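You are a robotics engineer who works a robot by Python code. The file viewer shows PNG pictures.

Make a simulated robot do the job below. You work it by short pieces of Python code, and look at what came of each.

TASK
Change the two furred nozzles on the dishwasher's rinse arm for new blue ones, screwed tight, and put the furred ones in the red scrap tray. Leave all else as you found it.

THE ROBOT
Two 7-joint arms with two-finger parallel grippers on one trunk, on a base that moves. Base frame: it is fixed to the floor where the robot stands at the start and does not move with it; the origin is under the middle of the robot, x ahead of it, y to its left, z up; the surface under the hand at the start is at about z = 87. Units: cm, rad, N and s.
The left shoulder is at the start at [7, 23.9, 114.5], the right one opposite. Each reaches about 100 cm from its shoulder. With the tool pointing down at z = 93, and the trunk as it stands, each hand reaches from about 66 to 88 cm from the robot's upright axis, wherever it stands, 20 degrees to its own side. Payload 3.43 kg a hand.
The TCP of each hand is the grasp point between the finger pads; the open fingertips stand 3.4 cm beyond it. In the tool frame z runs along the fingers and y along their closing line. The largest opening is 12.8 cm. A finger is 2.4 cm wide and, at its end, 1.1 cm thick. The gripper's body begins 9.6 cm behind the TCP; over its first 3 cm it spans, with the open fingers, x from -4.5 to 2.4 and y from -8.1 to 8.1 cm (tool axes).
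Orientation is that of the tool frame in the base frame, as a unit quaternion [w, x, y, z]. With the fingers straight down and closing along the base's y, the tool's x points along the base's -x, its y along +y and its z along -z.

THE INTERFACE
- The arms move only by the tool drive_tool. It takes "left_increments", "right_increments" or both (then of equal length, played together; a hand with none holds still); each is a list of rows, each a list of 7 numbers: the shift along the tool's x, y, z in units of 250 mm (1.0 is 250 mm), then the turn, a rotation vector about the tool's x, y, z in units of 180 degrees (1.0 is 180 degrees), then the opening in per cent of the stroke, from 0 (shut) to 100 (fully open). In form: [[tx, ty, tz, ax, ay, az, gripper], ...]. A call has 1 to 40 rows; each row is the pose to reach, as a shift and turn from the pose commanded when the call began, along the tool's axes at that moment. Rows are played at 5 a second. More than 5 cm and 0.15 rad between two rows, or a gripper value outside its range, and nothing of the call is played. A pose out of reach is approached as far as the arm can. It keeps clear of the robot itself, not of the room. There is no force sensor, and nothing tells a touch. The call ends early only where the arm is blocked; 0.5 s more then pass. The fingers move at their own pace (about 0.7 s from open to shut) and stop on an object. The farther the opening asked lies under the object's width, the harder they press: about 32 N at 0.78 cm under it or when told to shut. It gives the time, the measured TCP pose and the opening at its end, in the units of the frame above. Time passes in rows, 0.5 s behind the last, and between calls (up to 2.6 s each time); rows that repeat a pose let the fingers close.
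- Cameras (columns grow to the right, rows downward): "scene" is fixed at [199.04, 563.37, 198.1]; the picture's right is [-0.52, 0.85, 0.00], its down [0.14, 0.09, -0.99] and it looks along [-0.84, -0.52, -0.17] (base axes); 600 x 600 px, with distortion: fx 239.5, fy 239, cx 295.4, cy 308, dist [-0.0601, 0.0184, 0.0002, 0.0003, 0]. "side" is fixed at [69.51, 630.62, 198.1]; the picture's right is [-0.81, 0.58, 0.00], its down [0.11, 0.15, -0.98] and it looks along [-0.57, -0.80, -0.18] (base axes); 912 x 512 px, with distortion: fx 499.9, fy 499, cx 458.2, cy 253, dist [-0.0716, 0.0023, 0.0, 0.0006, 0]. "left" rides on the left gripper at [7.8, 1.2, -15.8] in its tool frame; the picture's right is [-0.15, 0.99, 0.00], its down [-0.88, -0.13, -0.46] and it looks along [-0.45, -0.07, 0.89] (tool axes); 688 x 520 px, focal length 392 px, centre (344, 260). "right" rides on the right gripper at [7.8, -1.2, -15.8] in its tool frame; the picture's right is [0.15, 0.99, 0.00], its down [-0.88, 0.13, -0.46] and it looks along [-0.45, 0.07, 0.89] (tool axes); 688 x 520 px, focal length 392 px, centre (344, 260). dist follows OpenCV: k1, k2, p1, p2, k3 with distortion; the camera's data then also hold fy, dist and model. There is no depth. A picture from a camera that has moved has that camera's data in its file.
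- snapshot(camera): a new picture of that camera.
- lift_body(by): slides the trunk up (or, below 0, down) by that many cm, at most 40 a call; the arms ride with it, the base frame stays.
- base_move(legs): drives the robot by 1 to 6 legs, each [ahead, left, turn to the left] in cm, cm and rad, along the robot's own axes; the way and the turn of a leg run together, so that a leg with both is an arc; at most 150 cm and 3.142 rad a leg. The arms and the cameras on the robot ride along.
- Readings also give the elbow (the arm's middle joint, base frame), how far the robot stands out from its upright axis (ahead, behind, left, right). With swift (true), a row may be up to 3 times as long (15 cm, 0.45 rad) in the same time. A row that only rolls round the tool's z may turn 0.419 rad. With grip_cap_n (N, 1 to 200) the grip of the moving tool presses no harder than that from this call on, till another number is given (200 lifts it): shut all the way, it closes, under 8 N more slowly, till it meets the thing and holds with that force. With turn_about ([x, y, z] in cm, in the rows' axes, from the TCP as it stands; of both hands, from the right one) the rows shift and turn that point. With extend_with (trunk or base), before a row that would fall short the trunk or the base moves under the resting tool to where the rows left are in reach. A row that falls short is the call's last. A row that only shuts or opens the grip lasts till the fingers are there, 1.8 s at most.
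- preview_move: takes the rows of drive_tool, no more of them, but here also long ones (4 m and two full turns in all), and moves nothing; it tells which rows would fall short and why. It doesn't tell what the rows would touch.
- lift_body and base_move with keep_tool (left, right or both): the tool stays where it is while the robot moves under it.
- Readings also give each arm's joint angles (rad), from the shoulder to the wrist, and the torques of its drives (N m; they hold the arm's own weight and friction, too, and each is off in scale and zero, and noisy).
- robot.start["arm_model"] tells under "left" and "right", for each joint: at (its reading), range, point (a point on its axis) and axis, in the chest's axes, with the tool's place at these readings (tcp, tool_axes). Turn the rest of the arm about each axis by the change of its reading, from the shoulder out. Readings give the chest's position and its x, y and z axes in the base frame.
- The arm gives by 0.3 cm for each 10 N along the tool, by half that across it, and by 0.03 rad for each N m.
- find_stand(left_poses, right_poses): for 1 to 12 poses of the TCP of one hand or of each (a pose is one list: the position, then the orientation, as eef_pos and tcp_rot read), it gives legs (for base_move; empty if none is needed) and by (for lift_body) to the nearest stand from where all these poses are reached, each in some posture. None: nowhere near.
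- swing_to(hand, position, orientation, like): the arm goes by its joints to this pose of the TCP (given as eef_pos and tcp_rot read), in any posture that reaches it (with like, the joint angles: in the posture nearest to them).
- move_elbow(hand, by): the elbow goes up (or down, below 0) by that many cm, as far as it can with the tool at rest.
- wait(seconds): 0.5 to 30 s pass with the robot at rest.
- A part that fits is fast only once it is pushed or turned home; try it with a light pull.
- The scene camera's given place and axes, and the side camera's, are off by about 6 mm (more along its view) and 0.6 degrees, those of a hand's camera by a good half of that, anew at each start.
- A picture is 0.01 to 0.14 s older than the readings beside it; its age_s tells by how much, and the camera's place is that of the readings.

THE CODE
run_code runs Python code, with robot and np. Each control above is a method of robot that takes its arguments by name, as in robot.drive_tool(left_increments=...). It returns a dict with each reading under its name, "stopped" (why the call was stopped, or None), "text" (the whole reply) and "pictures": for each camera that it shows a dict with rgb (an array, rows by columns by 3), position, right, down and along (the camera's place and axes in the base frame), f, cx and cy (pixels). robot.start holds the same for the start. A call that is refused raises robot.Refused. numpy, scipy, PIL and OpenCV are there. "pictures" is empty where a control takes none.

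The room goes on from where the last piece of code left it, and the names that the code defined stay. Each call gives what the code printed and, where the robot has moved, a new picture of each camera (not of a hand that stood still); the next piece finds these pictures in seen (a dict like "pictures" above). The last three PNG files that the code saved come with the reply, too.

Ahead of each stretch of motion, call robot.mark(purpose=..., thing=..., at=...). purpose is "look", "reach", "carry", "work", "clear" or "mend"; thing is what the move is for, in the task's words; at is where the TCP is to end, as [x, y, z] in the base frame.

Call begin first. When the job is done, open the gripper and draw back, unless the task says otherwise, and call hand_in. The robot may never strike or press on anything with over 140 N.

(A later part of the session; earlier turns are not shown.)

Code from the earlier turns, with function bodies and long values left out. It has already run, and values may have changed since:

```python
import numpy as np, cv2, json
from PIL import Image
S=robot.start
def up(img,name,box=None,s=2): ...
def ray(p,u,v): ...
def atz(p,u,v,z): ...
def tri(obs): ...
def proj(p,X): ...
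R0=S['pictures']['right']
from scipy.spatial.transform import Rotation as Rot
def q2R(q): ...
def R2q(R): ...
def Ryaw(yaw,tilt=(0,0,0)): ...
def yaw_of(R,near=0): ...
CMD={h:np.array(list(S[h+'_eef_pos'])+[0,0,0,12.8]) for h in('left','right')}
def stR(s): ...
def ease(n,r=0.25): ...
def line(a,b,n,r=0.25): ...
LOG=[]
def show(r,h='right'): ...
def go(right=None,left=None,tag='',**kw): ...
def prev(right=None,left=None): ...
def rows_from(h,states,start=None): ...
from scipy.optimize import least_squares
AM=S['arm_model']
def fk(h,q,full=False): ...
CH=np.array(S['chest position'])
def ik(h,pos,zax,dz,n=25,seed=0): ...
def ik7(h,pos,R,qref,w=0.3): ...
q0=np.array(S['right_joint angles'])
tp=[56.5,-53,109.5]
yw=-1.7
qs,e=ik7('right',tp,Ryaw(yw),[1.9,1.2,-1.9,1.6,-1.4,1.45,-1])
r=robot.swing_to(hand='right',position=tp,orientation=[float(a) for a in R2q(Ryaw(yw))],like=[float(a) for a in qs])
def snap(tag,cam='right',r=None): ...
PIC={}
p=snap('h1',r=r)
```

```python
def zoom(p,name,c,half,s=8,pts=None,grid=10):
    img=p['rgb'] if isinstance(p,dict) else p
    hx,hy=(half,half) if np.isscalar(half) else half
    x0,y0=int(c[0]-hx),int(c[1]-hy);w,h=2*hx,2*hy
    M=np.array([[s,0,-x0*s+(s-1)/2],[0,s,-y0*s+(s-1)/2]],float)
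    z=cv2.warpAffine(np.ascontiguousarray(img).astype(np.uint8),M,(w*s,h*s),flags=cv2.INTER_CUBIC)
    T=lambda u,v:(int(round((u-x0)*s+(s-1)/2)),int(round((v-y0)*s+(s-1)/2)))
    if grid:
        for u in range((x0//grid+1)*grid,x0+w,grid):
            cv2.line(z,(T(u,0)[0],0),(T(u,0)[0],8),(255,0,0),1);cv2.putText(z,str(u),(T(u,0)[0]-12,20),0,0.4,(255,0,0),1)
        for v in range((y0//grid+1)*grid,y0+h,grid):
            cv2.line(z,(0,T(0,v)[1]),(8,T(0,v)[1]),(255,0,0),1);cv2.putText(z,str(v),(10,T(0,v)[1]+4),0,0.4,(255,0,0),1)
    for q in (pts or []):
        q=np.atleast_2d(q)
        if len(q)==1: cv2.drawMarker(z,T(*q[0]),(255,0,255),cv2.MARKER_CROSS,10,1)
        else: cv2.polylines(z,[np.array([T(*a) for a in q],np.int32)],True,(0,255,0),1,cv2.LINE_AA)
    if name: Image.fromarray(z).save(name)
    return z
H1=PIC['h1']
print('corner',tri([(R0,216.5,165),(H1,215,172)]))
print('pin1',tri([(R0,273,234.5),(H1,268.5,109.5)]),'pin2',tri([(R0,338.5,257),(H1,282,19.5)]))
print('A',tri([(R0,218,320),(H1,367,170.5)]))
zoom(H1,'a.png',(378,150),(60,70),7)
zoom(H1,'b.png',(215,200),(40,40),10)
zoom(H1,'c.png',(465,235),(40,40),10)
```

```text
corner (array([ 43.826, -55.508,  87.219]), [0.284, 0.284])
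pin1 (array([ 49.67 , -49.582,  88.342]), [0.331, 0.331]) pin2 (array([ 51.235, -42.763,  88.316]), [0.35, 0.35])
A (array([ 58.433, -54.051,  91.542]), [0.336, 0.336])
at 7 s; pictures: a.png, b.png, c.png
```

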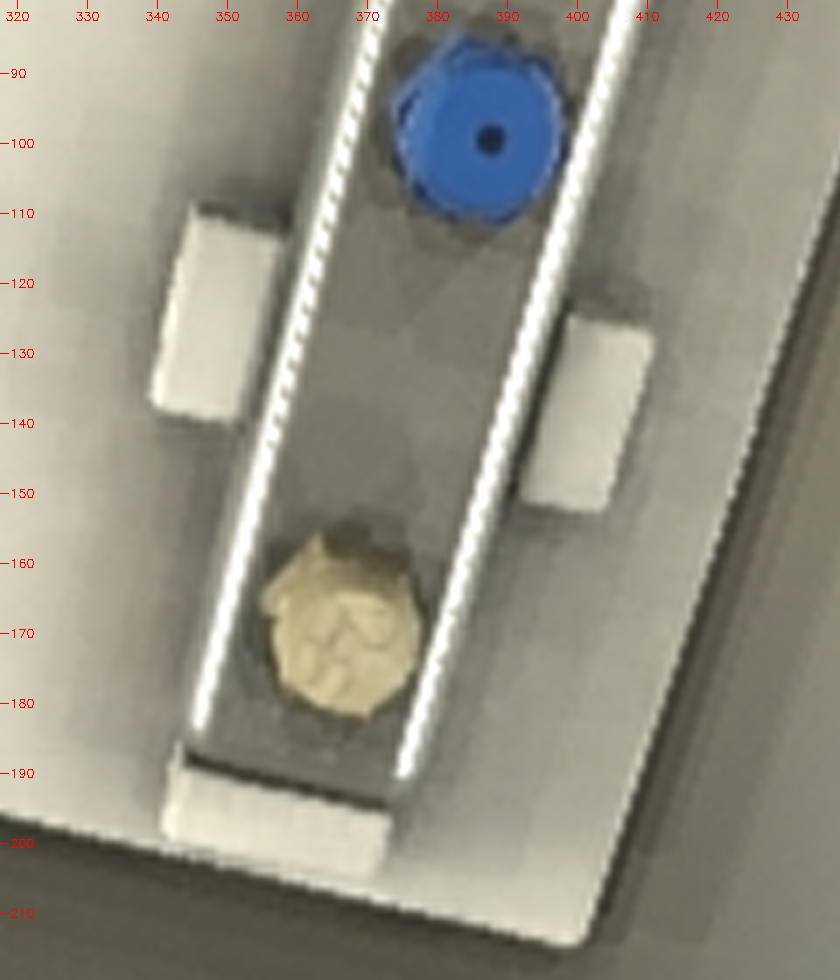

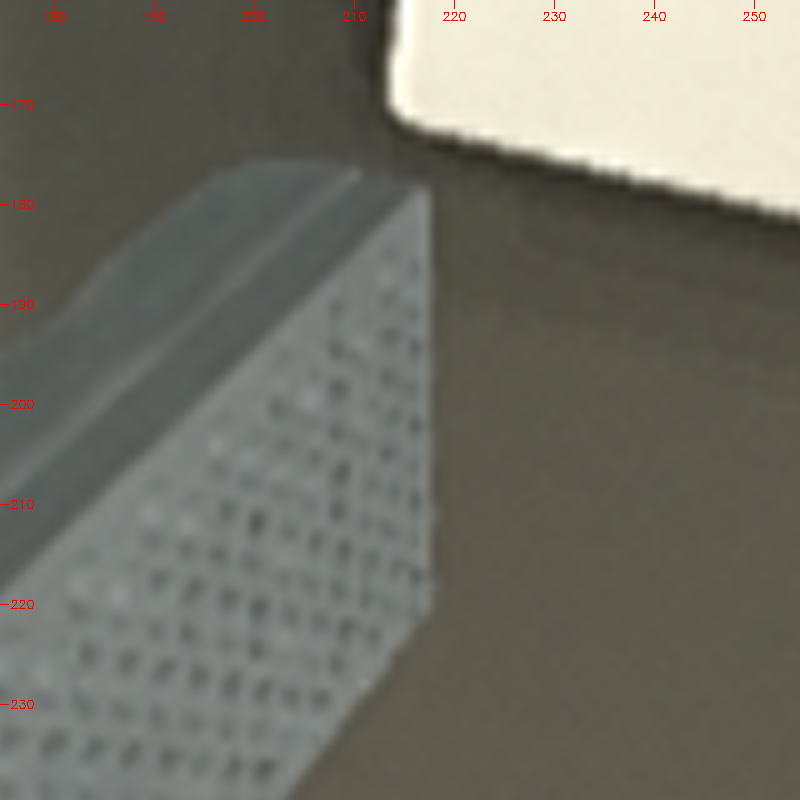

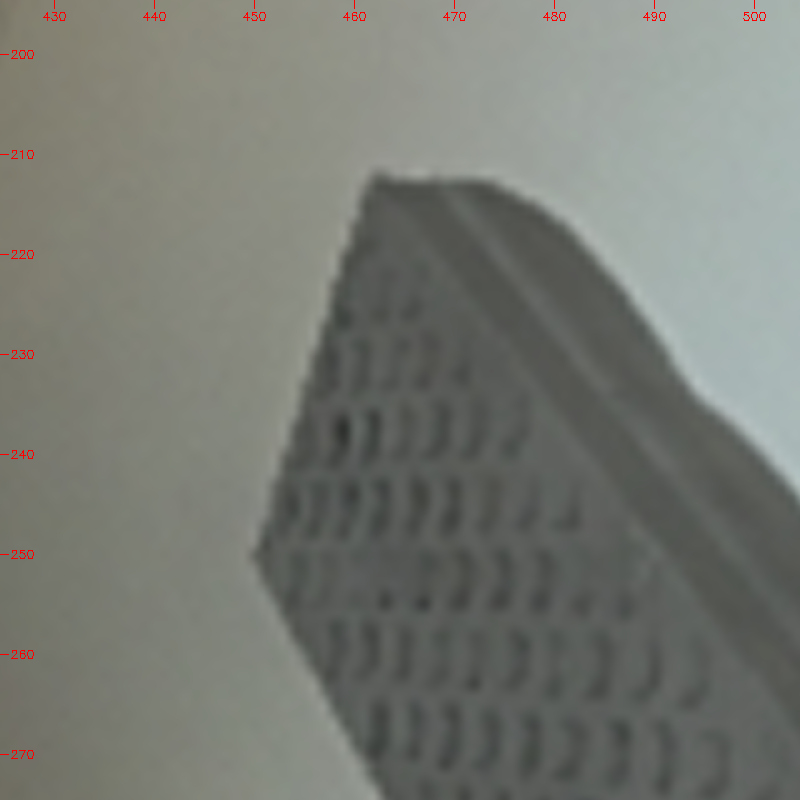

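```python
robot.mark(purpose='reach',thing='outer furred nozzle on the rinse arm',at=[58.6,-54.3,93.5])
n=16
r=go(right=line(CMD['right'],[58.3,-54.1,102.5,-3.5,0,0,7.0],n,0.15),left=line(CMD['left'],[57,19,107,0,0,0,12.8],n,0.2),tag='h2')
H2=snap('h2',r=r);L1=snap('l1','left',r=r)
zoom(H2,'a.png',(400,200),(120,90),5)
```

```text
t 11.4 stopped None right pos [ 58.2  -54.01 102.47] err [-0.1   0.09 -0.03] yaw -3.501 (cmd -3.500) zaxis [-0.002  0.    -1.   ] open 7.09
   q [ 1.948  1.173 -1.784  1.524 -1.433  1.712  0.705] tau [13.63 -7.34 10.95  2.17 -0.01 -0.23 -0.07] elbow [ 25.52 -62.45 120.99]
t 11.4 stopped None left pos [ 56.85  18.92 107.25] err [-0.15 -0.08  0.25] yaw -0.002 (cmd 0.000) zaxis [-0.002  0.002 -1.   ] open 12.79
   q [ 1.791  0.679 -1.426  1.833 -1.33   1.796 -1.948] tau [22.78 -1.69 12.   -1.23  0.1  -0.06  0.02] elbow [ 41.47  48.56 122.96]
at 11 s; pictures: scene, right, left, side, a.png
```

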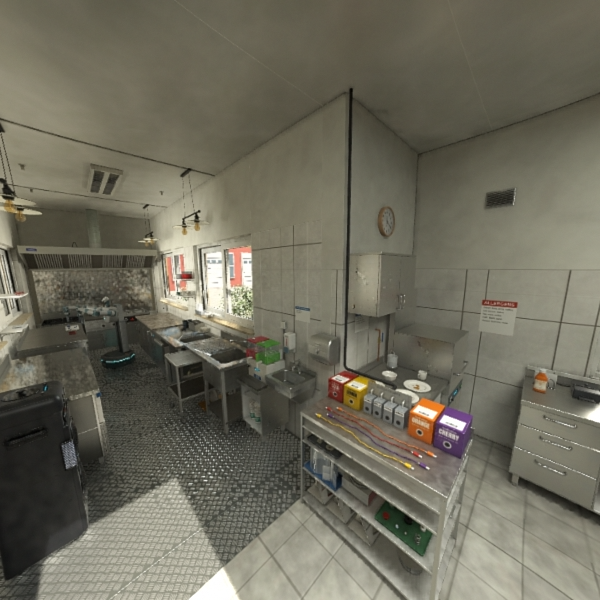

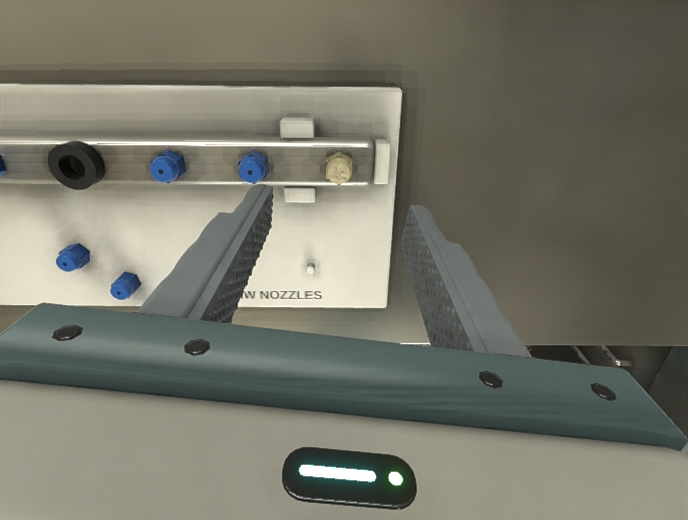

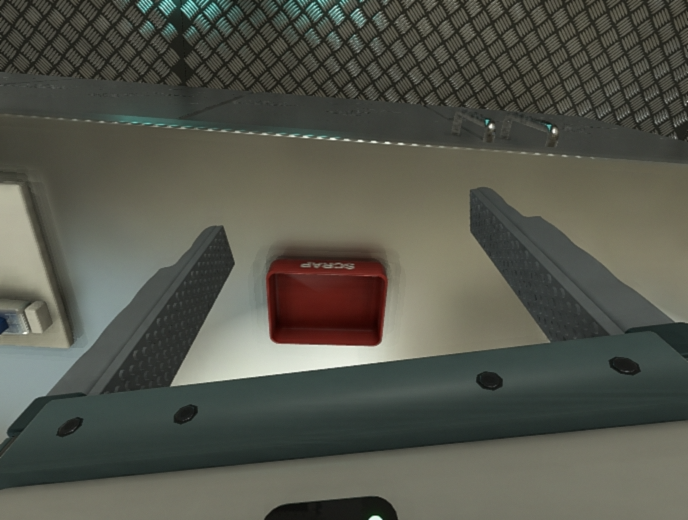

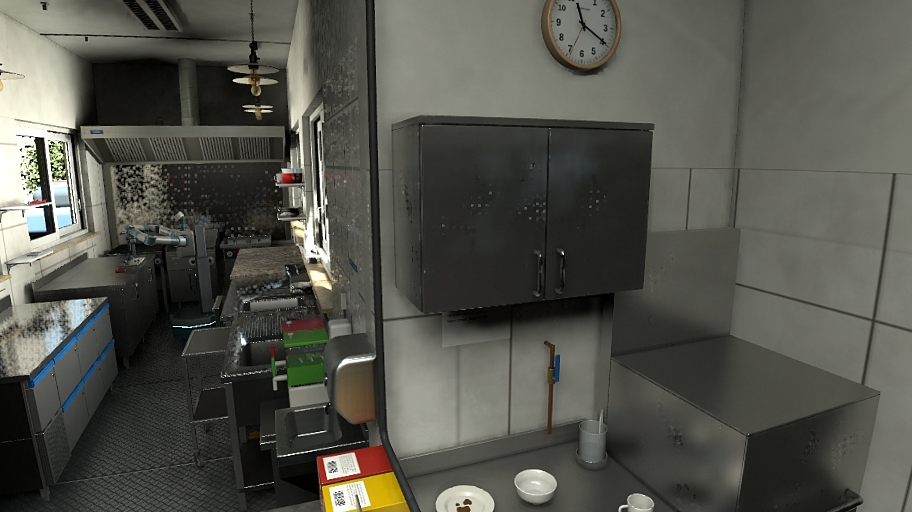

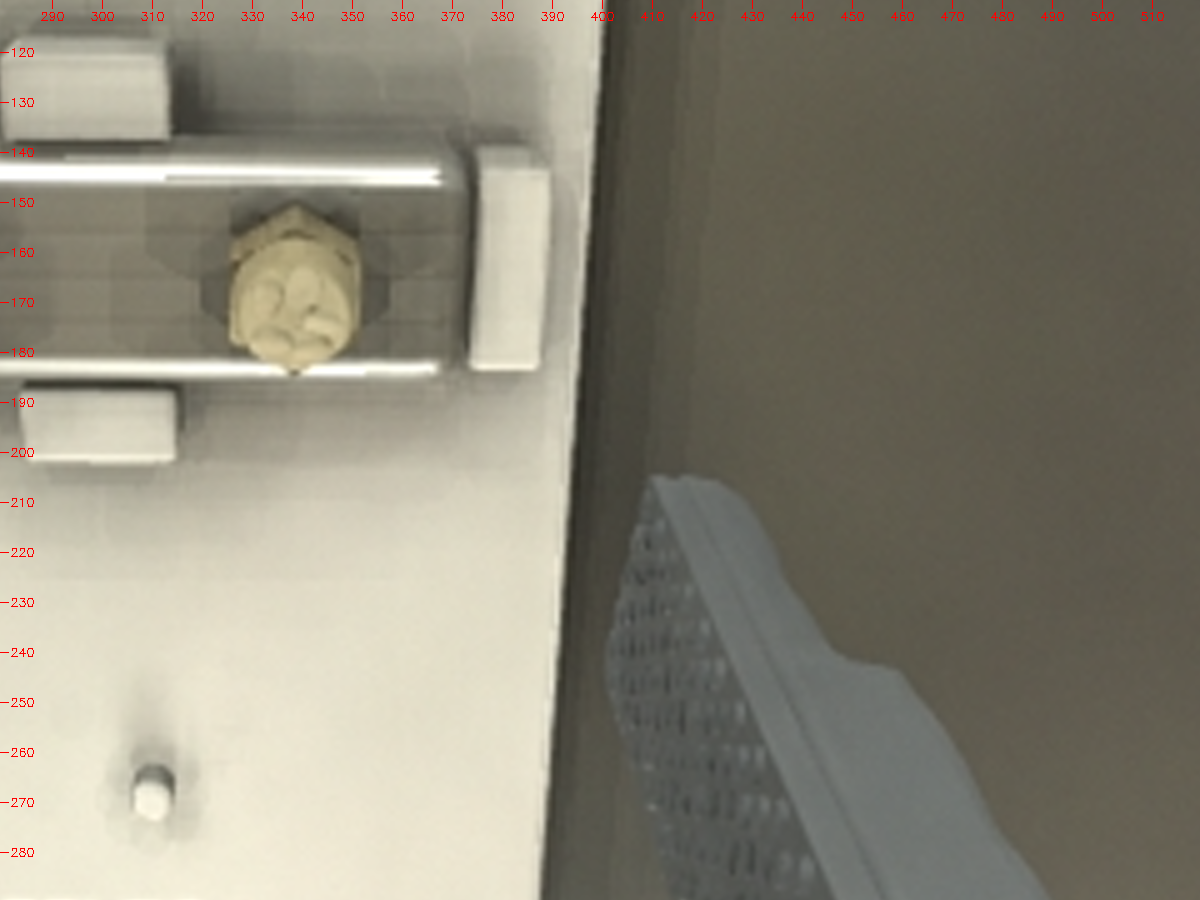

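```python
def blob(p,c,rad=4,dark=True):
    g=np.asarray(p['rgb']).astype(float).sum(2) if not dark else np.asarray(p['rgb']).astype(float)[...,2]
    c=np.array(c,float)
    for it in range(5):
        ys,xs=np.mgrid[int(round(c[1]))-rad-1:int(round(c[1]))+rad+2,int(round(c[0]))-rad-1:int(round(c[0]))+rad+2]
        m=(xs-c[0])**2+(ys-c[1])**2<=rad**2
        v=g[ys,xs]; v=-v if dark else v
        lo=np.percentile(v[m],40);w=np.clip(v-lo-0.25*(v[m].max()-lo),0,None)*m
        c=np.array([(w*xs).sum(),(w*ys).sum()])/w.sum()
    return c
P0=PIC['start']
for p,cs in[(P0,[(430.5,280),(450,311.5)]),(H1,[(387.5,99.5),(412,13)]),(H2,[(251,169),(163,168),(67,261),(120,290)])]:
    print(p['tag'],[blob(p,c) for c in cs])
def mosaic(items,name,half=20,s=8,cols=4):
    t=[zoom(p,None,c,half,s,pts=pts) for p,c,pts in items]
    while len(t)%cols: t.append(np.zeros_like(t[0]))
    Image.fromarray(np.vstack([np.hstack(t[i:i+cols]) for i in range(0,len(t),cols)])).save(name)
mosaic([(P0,(430,275),[blob(P0,(430.5,280))]),(P0,(448,306),[blob(P0,(450,311.5))]),(H1,(410,15),[blob(H1,(412,13))]),(H2,(253,167),[blob(H2,(251,169))]),(H2,(167,167),[blob(H2,(163,168))]),(H2,(72,258),[blob(H2,(67,261))]),(H2,(125,287),[blob(H2,(120,290))]),(H2,(310,268),[]),
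(P0,(273,234),[]),(P0,(338,257),[]),(H1,(268,110),[]),(H1,(282,20),[])],'a.png')
mosaic([(P0,(216,165),[]),(H1,(215,172),[]),(H2,(387,307),[]),(H1,(401,214),[]),(H2,(402,88),[]),(H2,(270,190),[]),(H2,(268,225),[]),(P0,(258,293),[])],'b.png')
```

```text
Traceback (most recent call last):
  File "code10", line 14, in <module>
    print(p['tag'],[blob(p,c) for c in cs])
          ~^^^^^^^
KeyError: 'tag'
at 11 s; pictures: none, as the robot has not moved
```

```python
P0['tag']='start'
for p,cs in[(P0,[(430.5,280),(450,311.5)]),(H1,[(387.5,99.5),(412,13)]),(H2,[(251,169),(163,168),(67,261),(120,290)])]:
    print(p['tag'],[blob(p,c) for c in cs])
def mosaic(items,name,half=20,s=8,cols=4):
    t=[zoom(p,None,c,half,s,pts=pts) for p,c,pts in items]
    while len(t)%cols: t.append(np.zeros_like(t[0]))
    Image.fromarray(np.vstack([np.hstack(t[i:i+cols]) for i in range(0,len(t),cols)])).save(name)
mosaic([(P0,(430,275),[blob(P0,(430.5,280))]),(P0,(448,306),[blob(P0,(450,311.5))]),(H1,(410,15),[blob(H1,(412,13))]),(H2,(253,167),[blob(H2,(251,169))]),(H2,(167,167),[blob(H2,(163,168))]),(H2,(72,258),[blob(H2,(67,261))]),(H2,(125,287),[blob(H2,(120,290))]),(H2,(310,268),[]),
(P0,(273,234),[]),(P0,(338,257),[]),(H1,(268,110),[]),(H1,(282,20),[])],'a.png')
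mosaic([(P0,(216,165),[]),(H1,(215,172),[]),(H2,(387,307),[]),(H1,(401,214),[]),(H2,(402,88),[]),(H2,(270,190),[]),(H2,(268,225),[]),(P0,(258,293),[])],'b.png')
```

```text
start [array([430.015, 279.454]), array([449.679, 311.335])]
h1 [array([387.623,  99.515]), array([411.767,  12.298])]
h2 [array([249.489, 172.053]), array([160.387, 171.204]), array([ 64.34 , 263.787]), array([118.328, 292.709])]
at 11 s; pictures: a.png, b.png
```

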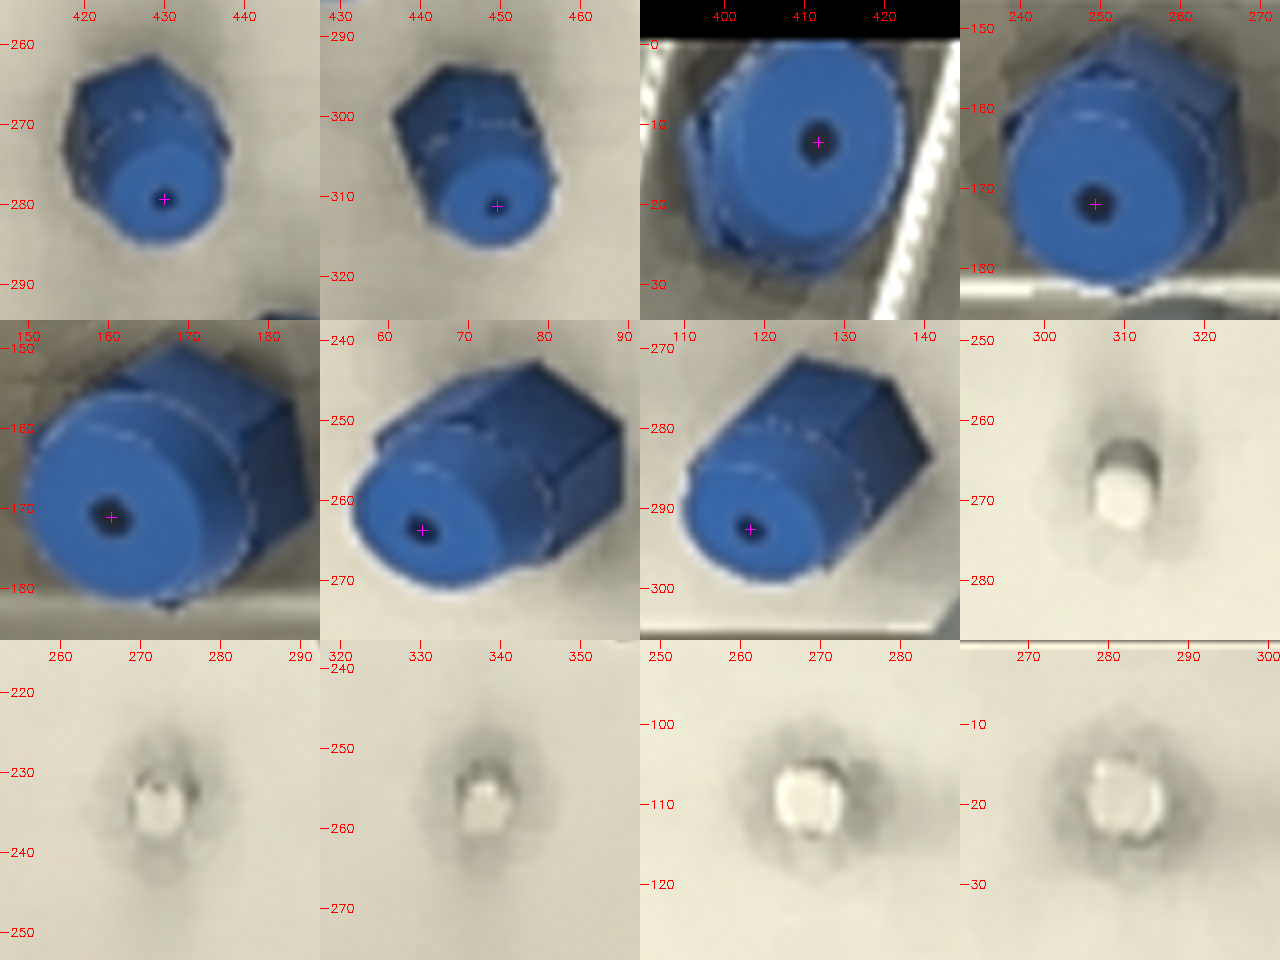

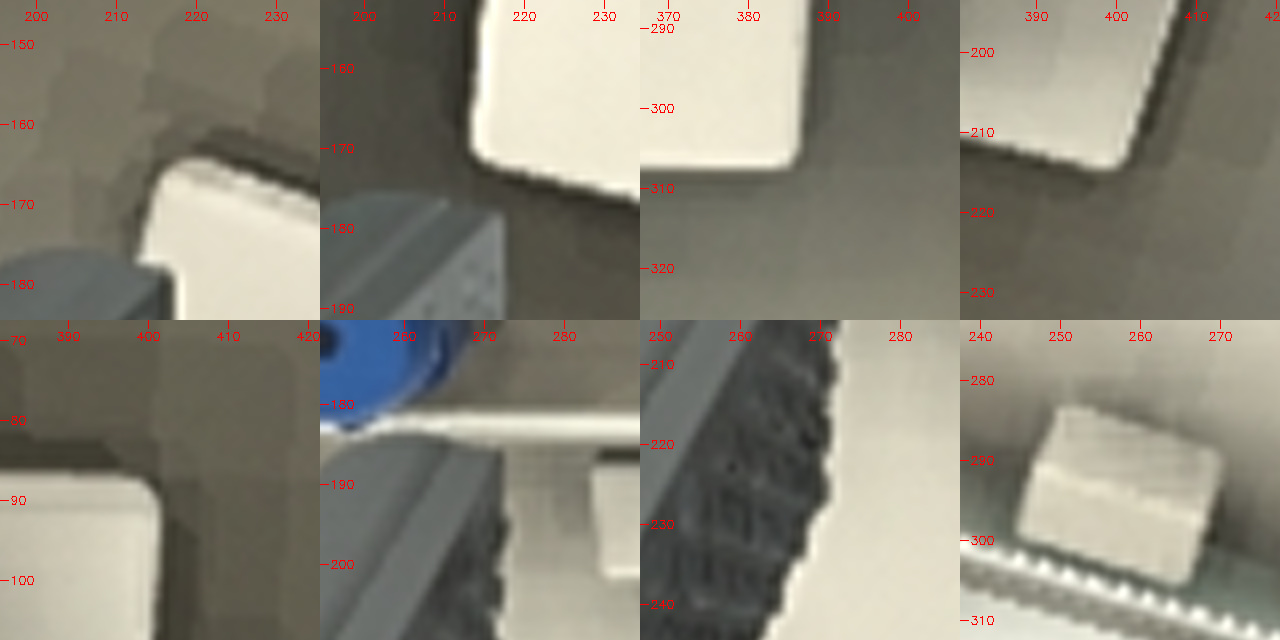

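```python
def camRT(p): 
    R=np.array([p['right'],p['down'],p['along']],float).T
    U,_,V=np.linalg.svd(R);return U@V,np.array(p['position'],float)
for k,p in PIC.items():
    if k.startswith('l'): continue
    Rc,c=camRT(p);print(k,p['R'].T@(c-p['tcp']),(p['R'].T@Rc).T.ravel())
Ms=[(p['R'].T@camRT(p)[0],p['R'].T@(camRT(p)[1]-p['tcp'])) for p in(P0,H1,H2)]
MR=Rot.from_matrix([m[0] for m in Ms]).mean().as_matrix();MT=np.mean([m[1] for m in Ms],0)
OBS=[('start','n1',(430.015,279.454),.3),('start','n2',(449.679,311.335),.3),('h1','b2',(387.623,99.515),.3),('h1','b3',(411.767,12.298),.3),
('h2','b2',(249.489,172.053),.3),('h2','b3',(160.387,171.204),.3),('h2','n2',(64.34,263.787),.3),('h2','n1',(118.328,292.709),.3),
('start','p1',(272.4,234.8),.5),('start','p2',(337.9,257.5),.5),('h1','p1',(268,109.5),.5),('h1','p2',(281.3,19.4),.6),('h2','p1',(310,269.8),.5),
('start','c1',(215.6,165.2),1),('h1','c1',(212.8,171.6),.7),('h2','c1',(386.4,307.7),.7),('h1','c2',(400.8,215.4),.7),('h2','c2',(401.8,90.8),1)]
FING=[((1,-1,12.8),(217.3,178.2)),((-1,-1,12.8),(217.7,221.3)),((1,1,12.8),(462,211.8)),((-1,1,12.8),(450,250.3)),
((1,-1,7.09),(272.3,185.8)),((-1,-1,7.09),(271,226.5)),((1,1,7.09),(409.8,204.8)),((-1,1,7.09),(400.6,244))]
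F=391.6;CX,CY=343.5,259.5
def toolpose(p):
    Rc,c=camRT(p);R=Rc@MR.T;return R,c-R@MT
def pj(Rc,c,X):
    r=(np.atleast_2d(X)-c)@Rc;return np.c_[CX+F*r[:,0]/r[:,2],CY+F*r[:,1]/r[:,2]]
def BA(usef=True,sp=0.03,sr=0.0015,verbose=True,extra=None):
    global CAL,PT,DP,FP
    names=sorted({o[1] for o in OBS});tags=sorted({o[0] for o in OBS})
    X0=[]
    for n in names:
        ob=[(PIC[o[0]],*o[2]) for o in OBS if o[1]==n]
        X0.append(tri(ob)[0] if len(ob)>1 else atz(*ob[0],91))
    x0=np.r_[np.zeros(6),0,0,0,np.zeros(6*len(tags)),np.ravel(X0)]
    TP={t:toolpose(PIC[t]) for t in tags}
    def f(x):
        mr=MR@Rot.from_rotvec(x[3:6]).as_matrix();mt=MT+x[:3];res=[x[:3]/0.3,x[3:6]/0.006,x[6:9]/[0.1,0.05,0.05]]
        d=x[9:9+6*len(tags)].reshape(-1,6);X=x[9+6*len(tags):].reshape(-1,3)
        res.append((d/np.r_[[sp]*3,[sr]*3]).ravel())
        cams={}
        for i,t in enumerate(tags):
            R,T=TP[t];R=Rot.from_rotvec(d[i,3:]).as_matrix()@R;cams[t]=(R@mr,T+d[i,:3]+R@mt)
        for t,n,uv,s in OBS: res.append((pj(*cams[t],X[names.index(n)])[0]-uv)/s)
        if usef:
            for (sx,sy,op),uv in FING: res.append((pj(mr,mt,[sx*(1.2+x[7]),sy*(op/2+x[8]),3.4+x[6]])[0]-uv)/0.7)
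        return np.concatenate(res)
    s=least_squares(f,x0);x=s.x
    cov=np.sqrt(np.diag(np.linalg.inv(s.jac.T@s.jac)))
    CAL=(MR@Rot.from_rotvec(x[3:6]).as_matrix(),MT+x[:3]);FP=x[6:9]
    PT=dict(zip(names,x[9+6*len(tags):].reshape(-1,3)));DP=dict(zip(tags,x[9:9+6*len(tags)].reshape(-1,6)))
    if verbose:
        print('cost',s.cost,'mount',x[:6],'sd',cov[:6],'fing',x[6:9]);
        for i,n in enumerate(names): print(' ',n,PT[n],cov[9+6*len(tags)+3*i:][:3])
        for t in tags: print(' ',t,DP[t])
        print(np.round(s.fun[9+6*len(tags):],1))
BA(False);BA(True)
```

```text
start [  7.761  -1.26  -15.695] [ 0.148  0.989 -0.002 -0.881  0.13  -0.456 -0.45   0.069  0.89 ]
h1 [  7.685  -1.25  -15.7  ] [ 0.147  0.989  0.003 -0.88   0.132 -0.457 -0.452  0.065  0.89 ]
h2 [  7.933  -0.95  -15.756] [ 0.148  0.989  0.001 -0.88   0.132 -0.457 -0.452  0.067  0.89 ]
cost 3.949384094579609 mount [-0.248  0.336  0.009 -0.004 -0.002  0.007] sd [0.162 0.098 0.3   0.004 0.003 0.004] fing [ 0.  0. -0.]
  b2 [ 60.191 -48.416  91.98 ] [0.051 0.06  0.375]
  b3 [ 61.56  -42.56   91.991] [0.067 0.096 0.371]
  c1 [ 44.101 -55.492  87.467] [0.077 0.064 0.378]
  c2 [ 62.598 -59.662  88.022] [0.088 0.104 0.484]
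  n1 [ 52.201 -33.32   89.688] [0.086 0.1   0.355]
  n2 [ 55.751 -30.292  89.665] [0.099 0.121 0.357]
  p1 [ 50.072 -49.673  88.333] [0.044 0.04  0.363]
  p2 [ 51.653 -42.853  88.431] [0.069 0.068 0.372]
  h1 [ 0.018 -0.004 -0.002 -0.    -0.001 -0.   ]
  h2 [-0.007  0.011  0.008  0.001  0.    -0.   ]
  start [-0.01  -0.007 -0.006 -0.     0.001 -0.   ]
[-0.2 -0.1 -0.1 -0.1  0.2 -0.2  0.  -0.   0.2  0.1  0.   0.  -0.1  0.
 -0.2  0.  -0.1 -0.4  0.3  0.   0.6  0.  -0.   0.2 -0.1  0.4 -0.3 -0.1
  0.1 -0.1 -0.1  0.1 -0.5  0.4 -0.5 -0.4]
cost 9.319770935586531 mount [-0.293  0.307 -0.478 -0.003 -0.002  0.008] sd [0.092 0.048 0.134 0.003 0.002 0.002] fing [ 0.054 -0.038  0.036]
  b2 [ 60.177 -48.423  92.54 ] [0.038 0.041 0.161]
  b3 [ 61.544 -42.58   92.542] [0.045 0.064 0.166]
  c1 [ 44.114 -55.483  88.004] [0.073 0.056 0.221]
  c2 [ 62.578 -59.639  88.595] [0.069 0.093 0.346]
  n1 [ 52.202 -33.351  90.216] [0.055 0.079 0.187]
  n2 [ 55.745 -30.331  90.194] [0.062 0.093 0.188]
  p1 [ 50.074 -49.675  88.869] [0.042 0.038 0.192]
  p2 [ 51.653 -42.868  88.961] [0.057 0.059 0.216]
  h1 [ 0.022  0.002 -0.001 -0.    -0.001 -0.   ]
  h2 [-0.012  0.006  0.009  0.001  0.    -0.   ]
  start [-0.01  -0.007 -0.008 -0.001  0.001 -0.   ]
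[-0.2 -0.2 -0.1 -0.1  0.3 -0.2  0.  -0.   0.3  0.2  0.   0.  -0.1  0.
 -0.2  0.  -0.  -0.3  0.3  0.1  0.6 -0.  -0.   0.2  0.   0.4 -0.2 -0.1
  0.1 -0.1 -0.   0.1 -0.4  0.4 -0.5 -0.3 -0.3  0.2 -0.5 -1.1 -0.  -0.3
  0.6  0.3  1.2  0.2 -0.5  1.2 -0.6 -0.5 -0.4  0.1]
at 11 s; pictures: none, as the robot has not moved
```

```python
for k in('start','h1','h2'):
    p=PIC[k];Rc,c=camRT(p);R=Rc@MR.T
    print(k,'reading',p['tcp'],'from cam',c-R@np.array([7.8,-1.2,-15.8]),'yaw',yaw_of(R),R[:,2])
for i in range(3):
    s=robot.snapshot(camera='right');print(list(s.keys()),s['pictures']['right']['position'],s['pictures']['right']['along'],s.get('right_eef_pos'),s.get('time_s'))
print(s['text'])
print(seen['right']['position'],LOG[-1][1]['pictures'].keys(),LOG[-1][1]['pictures']['right']['position'] if 'right' in LOG[-1][1]['pictures'] else None)
print(LOG[-1][1]['text'])
```

```text
start reading [ 41.12 -44.03 108.52] from cam [ 41.14  -44.05  108.408] yaw 0.000229226344669755 [-0.003  0.002 -1.   ]
h1 reading [ 56.58 -52.98 109.53] from cam [ 56.478 -53.096 109.433] yaw -1.700032136698267 [ 0.001  0.002 -1.   ]
h2 reading [ 58.2  -54.01 102.47] from cam [ 58.232 -54.285 102.429] yaw 2.7819001383279582 [-0.002  0.001 -1.   ]
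['stopped', 'text', 'taken', 'pictures'] [ 65.99 -55.92 118.21] [-0.448  0.097 -0.889] None None
['stopped', 'text', 'taken', 'pictures'] [ 65.99 -55.92 118.21] [-0.448  0.097 -0.889] None None
['stopped', 'text', 'taken', 'pictures'] [ 65.99 -55.92 118.21] [-0.448  0.097 -0.889] None None
taken
[ 65.99 -55.92 118.21] dict_keys([]) None
time_s: 11.4
left_eef_pos: [56.85, 18.92, 107.25]
left_tcp_rot: [-0.001, 0.001, 1.0, 0.001]
left_opening: 12.79
left_joint angles: [1.791, 0.679, -1.426, 1.833, -1.33, 1.796, -1.948]
left_joint torques: [22.78, -1.69, 12.0, -1.23, 0.1, -0.06, 0.02]
left_elbow: [41.47, 48.56, 122.96]
right_eef_pos: [58.2, -54.01, 102.47]
right_tcp_rot: [0.0, 0.984, -0.179, -0.001]
right_opening: 7.09
right_joint angles: [1.948, 1.173, -1.784, 1.524, -1.433, 1.712, 0.705]
right_joint torques: [13.63, -7.34, 10.95, 2.17, -0.01, -0.23, -0.07]
right_elbow: [25.52, -62.45, 120.99]
left joints allow a turn about the tool's z of: [1.047, -5.411]
right joints allow a turn about the tool's z of: [2.269, -3.665]
trunk travel left (down, up): [-62.5, 31.5]
robot x, y, heading: [0.05, 0.32, -0.001]
stands out: [68.0, 29.9, 55.6, 69.4]
chest position: [0.43, -0.25, 114.63]
chest axes: [[1.0, 0.0, -0.0039], [0.0, 1.0, 0.001], [0.0039, -0.001, 1.0]]
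at 11 s; pictures: none, as the robot has not moved
```

```python
MT=np.array([7.8,-1.2,-15.8])
BA(True,verbose=False);print(CAL[1],FP,PT)
def cam(p,dp=True):
    R,T=toolpose(p)
    if dp and p['tag'] in DP: d=DP[p['tag']];R=Rot.from_rotvec(d[3:]).as_matrix()@R;T=T+d[:3]
    return R@CAL[0],T+R@CAL[1]
def PJ(p,X): return pj(*cam(p),X)
def AZ(p,uv,z):
    Rc,c=cam(p);d=Rc@np.array([(uv[0]-CX)/F,(uv[1]-CY)/F,1]);return c+d*(z-c[2])/d[2]
def hexpts(c,z,af,ang): # ang: yaw at which the fingers lie on flats
    a=ang+np.arange(6)*np.pi/3;r=af/np.sqrt(3);return np.c_[c[0]+r*np.cos(a),c[1]+r*np.sin(a),np.full(6,z)]
def circ(c,z,d,n=24):
    a=np.arange(n)*2*np.pi/n;return np.c_[c[0]+d/2*np.cos(a),c[1]+d/2*np.sin(a),np.full(n,z)]
# silhouette fit of the blue nozzles
def bluemask(p):
    im=np.asarray(p['rgb']).astype(float);return im[...,2]-im[...,0]
def model_sil(p,c,zb,ang,D,box,ss=6):
    af,hh,d,ht=D;x0,y0,w,h=box;m=np.zeros((h*ss,w*ss),np.uint8)
    for P in(np.vstack([hexpts(c,zb,af,ang),hexpts(c,zb+hh,af,ang)]),np.vstack([circ(c,zb+hh,af*0.98,48),circ(c,zb+ht,d,48)])):
        uv=(PJ(p,P)-[x0,y0]+0.5)*ss-0.5
        cv2.fillConvexPoly(m,cv2.convexHull(np.round(uv*16).astype(np.int32)),255,cv2.LINE_AA,4)
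    return cv2.GaussianBlur(cv2.resize(m.astype(np.float32)/255,(w,h),interpolation=cv2.INTER_AREA),(0,0),0.7)
def overlay(p,c,zb,ang,D):
    af,hh,d,ht=D
    return [PJ(p,hexpts(c,zb,af,ang)),PJ(p,hexpts(c,zb+hh,af,ang)),PJ(p,circ(c,zb+ht,d))]
D=[1.7,1.3,1.5,2.1]
A=2*PT['b2']-PT['b3'];print('A',A,'dir',np.arctan2(*(PT['b3']-PT['b2'])[[1,0]])-np.pi/2)
it=[]
for p,c,zb,ang in[(H2,A,PT['b2'][2]-2.2,-0.23),(H1,A,PT['b2'][2]-2.2,-0.23),(P0,A,PT['b2'][2]-2.2,-0.23),(H2,PT['b2'],PT['b2'][2]-2.2,-0.23),(H2,PT['b3'],PT['b2'][2]-2.2,-0.23),(H2,PT['n1'],PT['n1'][2]-2.2,-0.1)]:
    it.append((p,PJ(p,[c[0],c[1],zb+1])[0],overlay(p,c,zb,ang,D)))
mosaic(it,'a.png',half=23,s=10,cols=3)
```

```text
[  7.533  -0.81  -16.228] [ 0.048 -0.036  0.043] {'b2': array([ 60.181, -48.443,  92.495]), 'b3': array([ 61.551, -42.603,  92.511]), 'c1': array([ 44.115, -55.487,  87.979]), 'c2': array([ 62.57 , -59.66 ,  88.545]), 'n1': array([ 52.211, -33.356,  90.198]), 'n2': array([ 55.756, -30.337,  90.177]), 'p1': array([ 50.08 , -49.683,  88.846]), 'p2': array([ 51.663, -42.877,  88.939])}
A [ 58.81  -54.283  92.479] dir -0.23052591724700533
at 11 s; pictures: a.png
```

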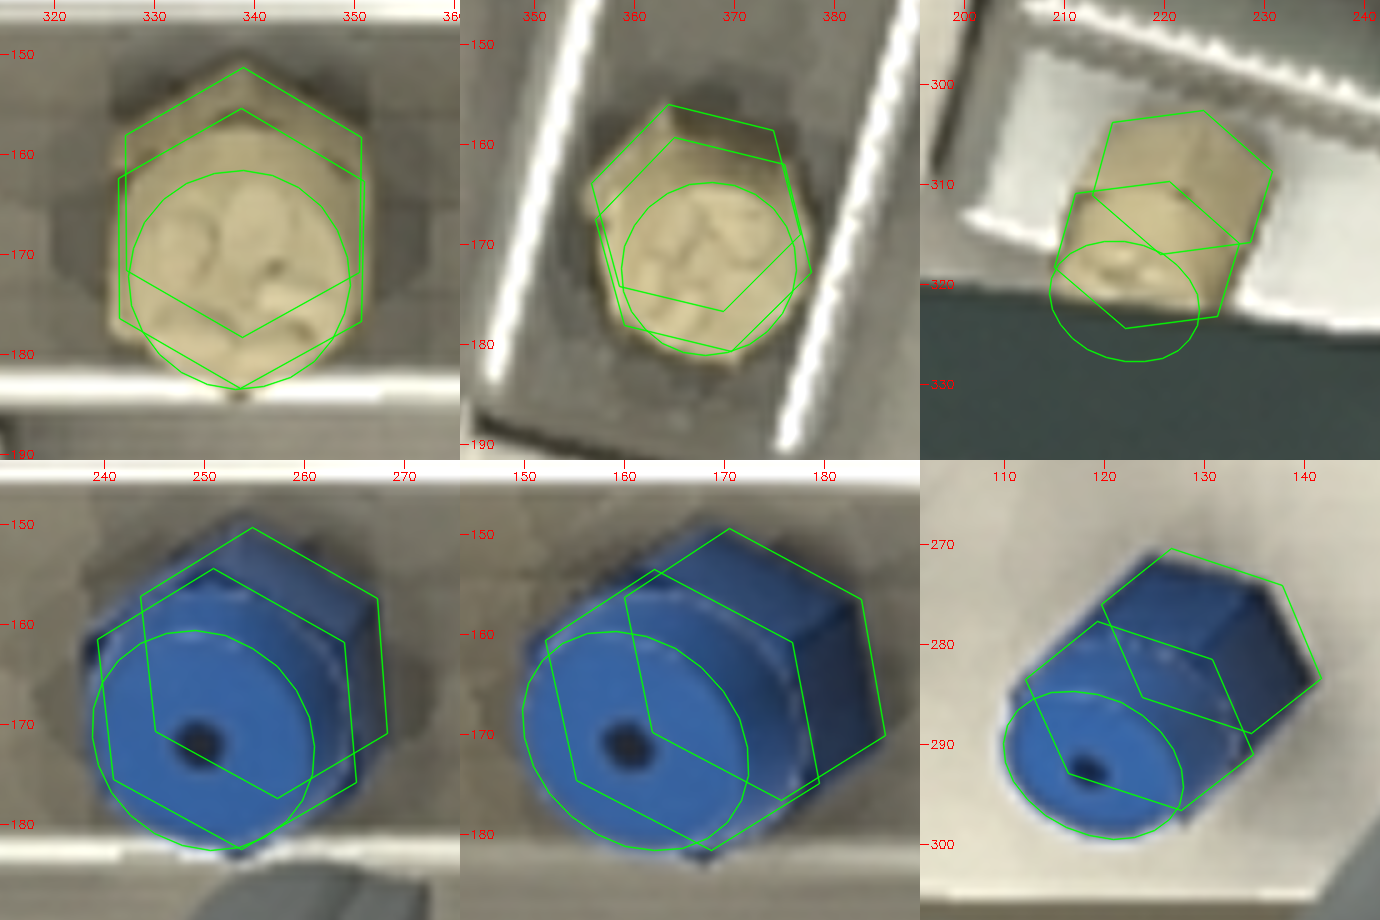

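```python
robot.mark(purpose='reach',thing='outer furred nozzle on the rinse arm',at=[58.8,-54.28,94.0])
n=17
r=go(right=line(CMD['right'],[58.85,-54.2,97.3,-5.466,0,0,3.6],n,0.18),left=line(CMD['left'],[52,46,108,0,0,0,12.8],n,0.25),tag='h3')
H3=snap('h3',r=r)
def tp(p):
    R,T=toolpose(p);print(p['tag'],'tool from cam',T,'cmd',CMD['right'][:4],'yaw %.4f'%yaw_of(R,CMD['right'][3]),R[:,2]);return R,T
tp(H3)
D=[1.8,1.25,1.55,2.1]
zoom(H3,'a.png',(340,205),(60,50),10,pts=overlay(H3,A,90.3,-0.23,D))
```

```text
t 16.4 stopped None right pos [ 58.84 -54.18  97.36] err [-0.01  0.02  0.06] yaw -5.464 (cmd -5.466) zaxis [-0.001  0.002 -1.   ] open 3.62
   q [ 1.909  1.173 -1.869  1.525 -1.442  1.588  2.658] tau [13.27 -6.71 11.13  2.3  -0.02 -0.24 -0.11] elbow [ 25.62 -62.32 120.16]
t 16.4 stopped None left pos [ 51.72  45.97 108.17] err [-0.28 -0.03  0.17] yaw -0.002 (cmd 0.000) zaxis [-0.002  0.002 -1.   ] open 12.79
   q [ 1.878  1.208 -1.484  1.827 -1.365  1.901 -2.484] tau [15.53 -8.51 12.15 -1.72 -0.1  -0.01 -0.08] elbow [ 24.22  63.02 120.51]
h3 tool from cam [ 58.801 -54.259  97.335] cmd [ 58.85  -54.2    97.3    -5.466] yaw -5.4666 [-0.002  0.003 -1.   ]
at 16 s; pictures: scene, right, left, side, a.png
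```

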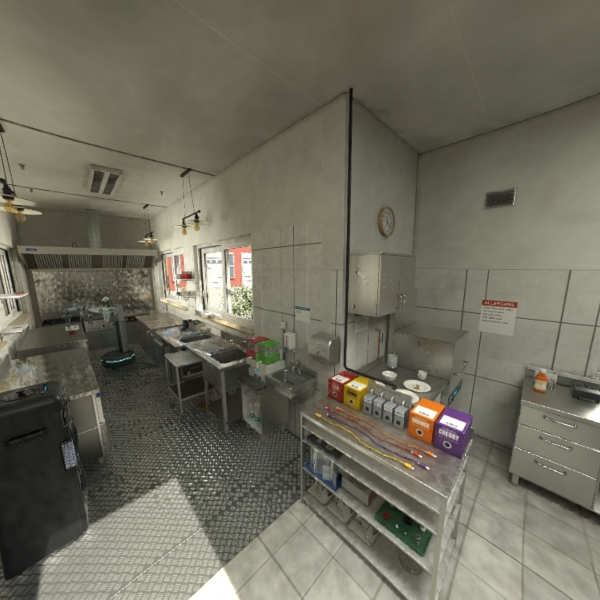

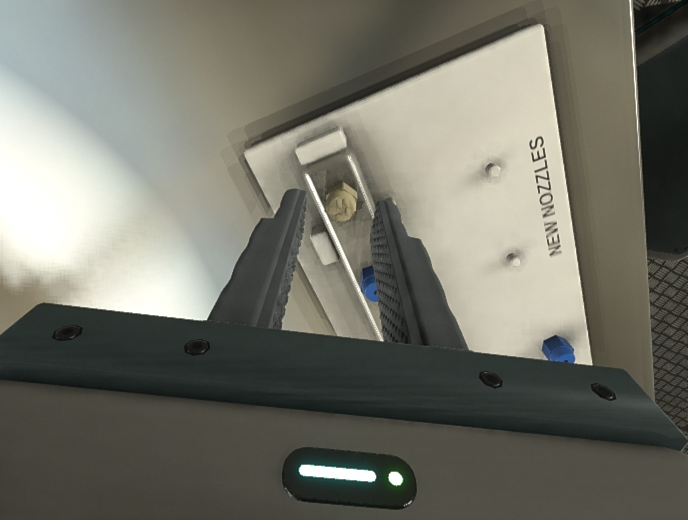

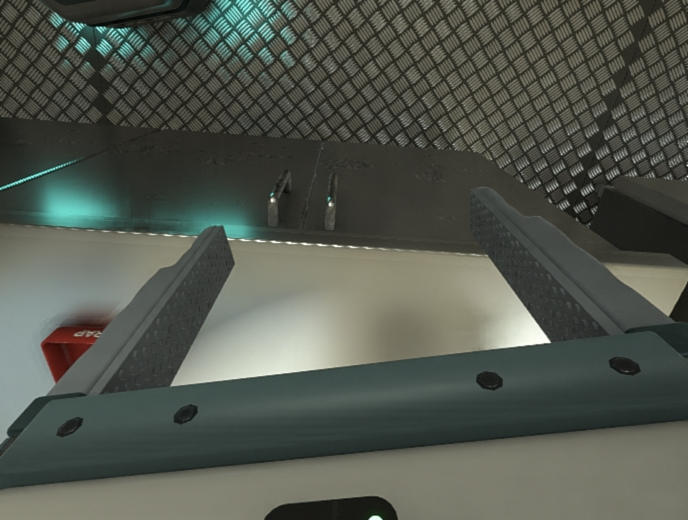

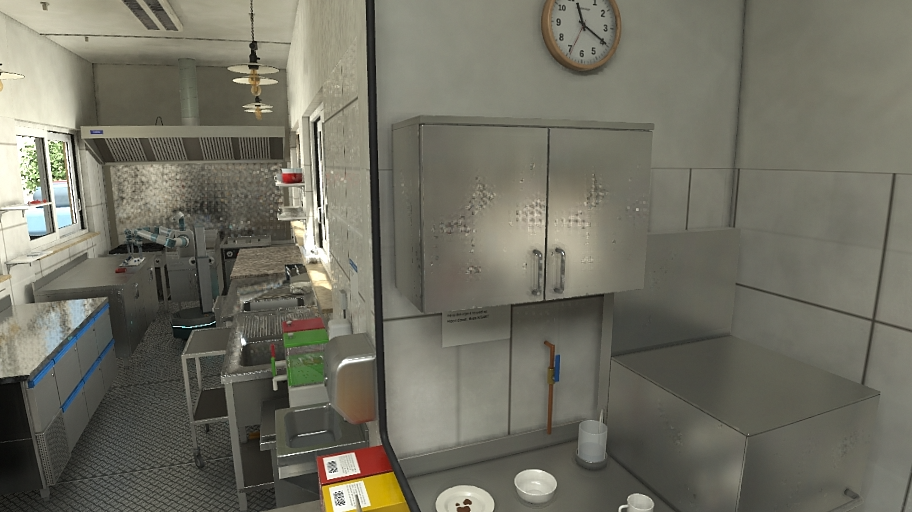

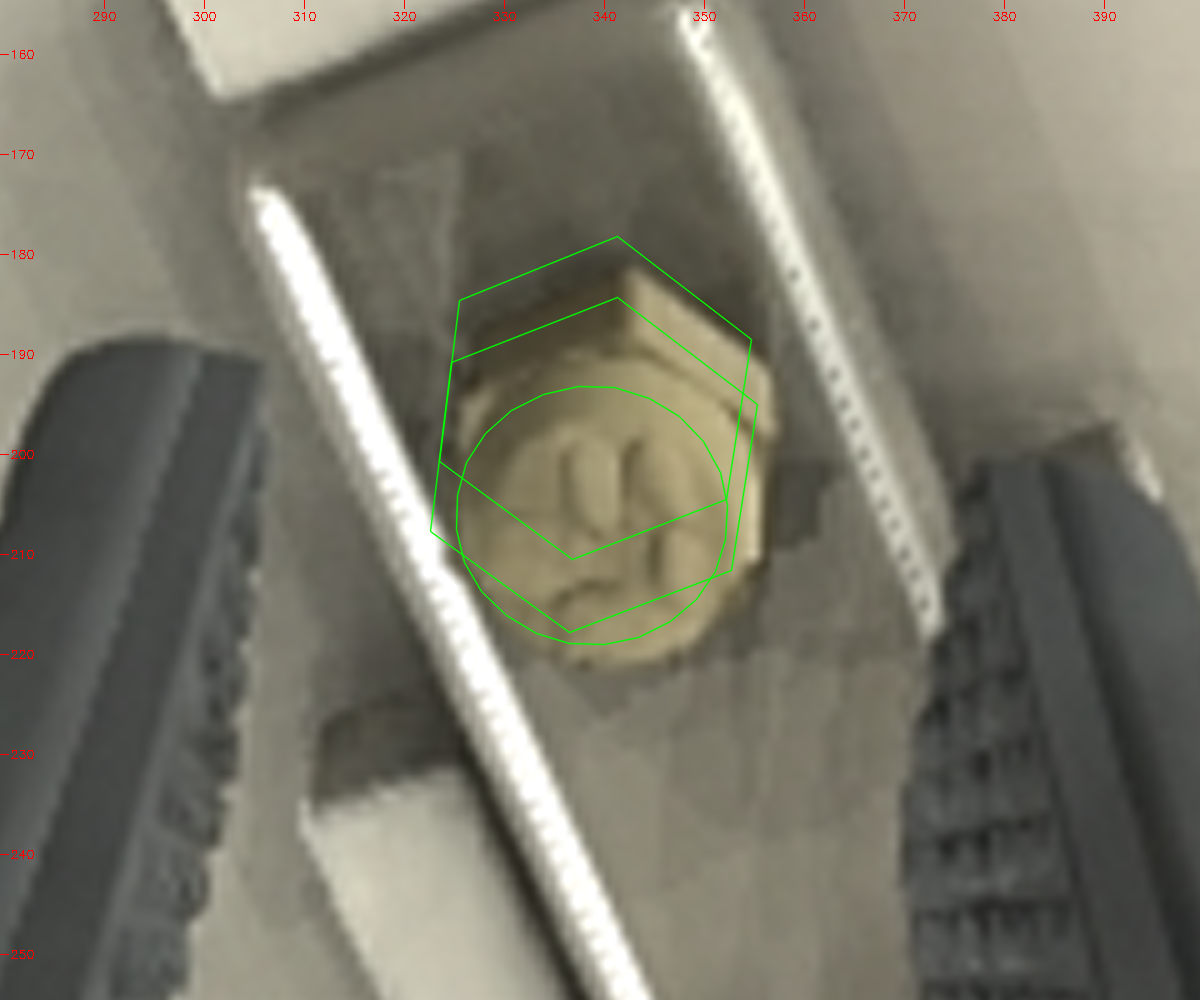

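```python
mosaic([(H3,(492,170),[PJ(H3,PT['p1'])]),(H3,(513,260),[PJ(H3,PT['p2'])]),(H3,(541,25),[PJ(H3,PT['c1'])]),(H3,(245,152),[PJ(H3,PT['c2'])]),(H3,(558,350),[PJ(H3,PT['n1'])]),(H3,(372,285),[PJ(H3,PT['b2'])]),(H3,(320,148),[]),(H3,(320,248),[])],'a.png',half=25,s=7)
print(blob(H3,(560,356)),PJ(H3,PT['n1']),PJ(H3,PT['b2']))
zoom(H3,'b.png',(340,205),(25,25),18)
zoom(H2,'c.png',(339,168),(25,25),18)
```

```text
[556.276 345.549] [[564.818 359.017]] [[374.733 290.298]]
at 16 s; pictures: a.png, b.png, c.png
```

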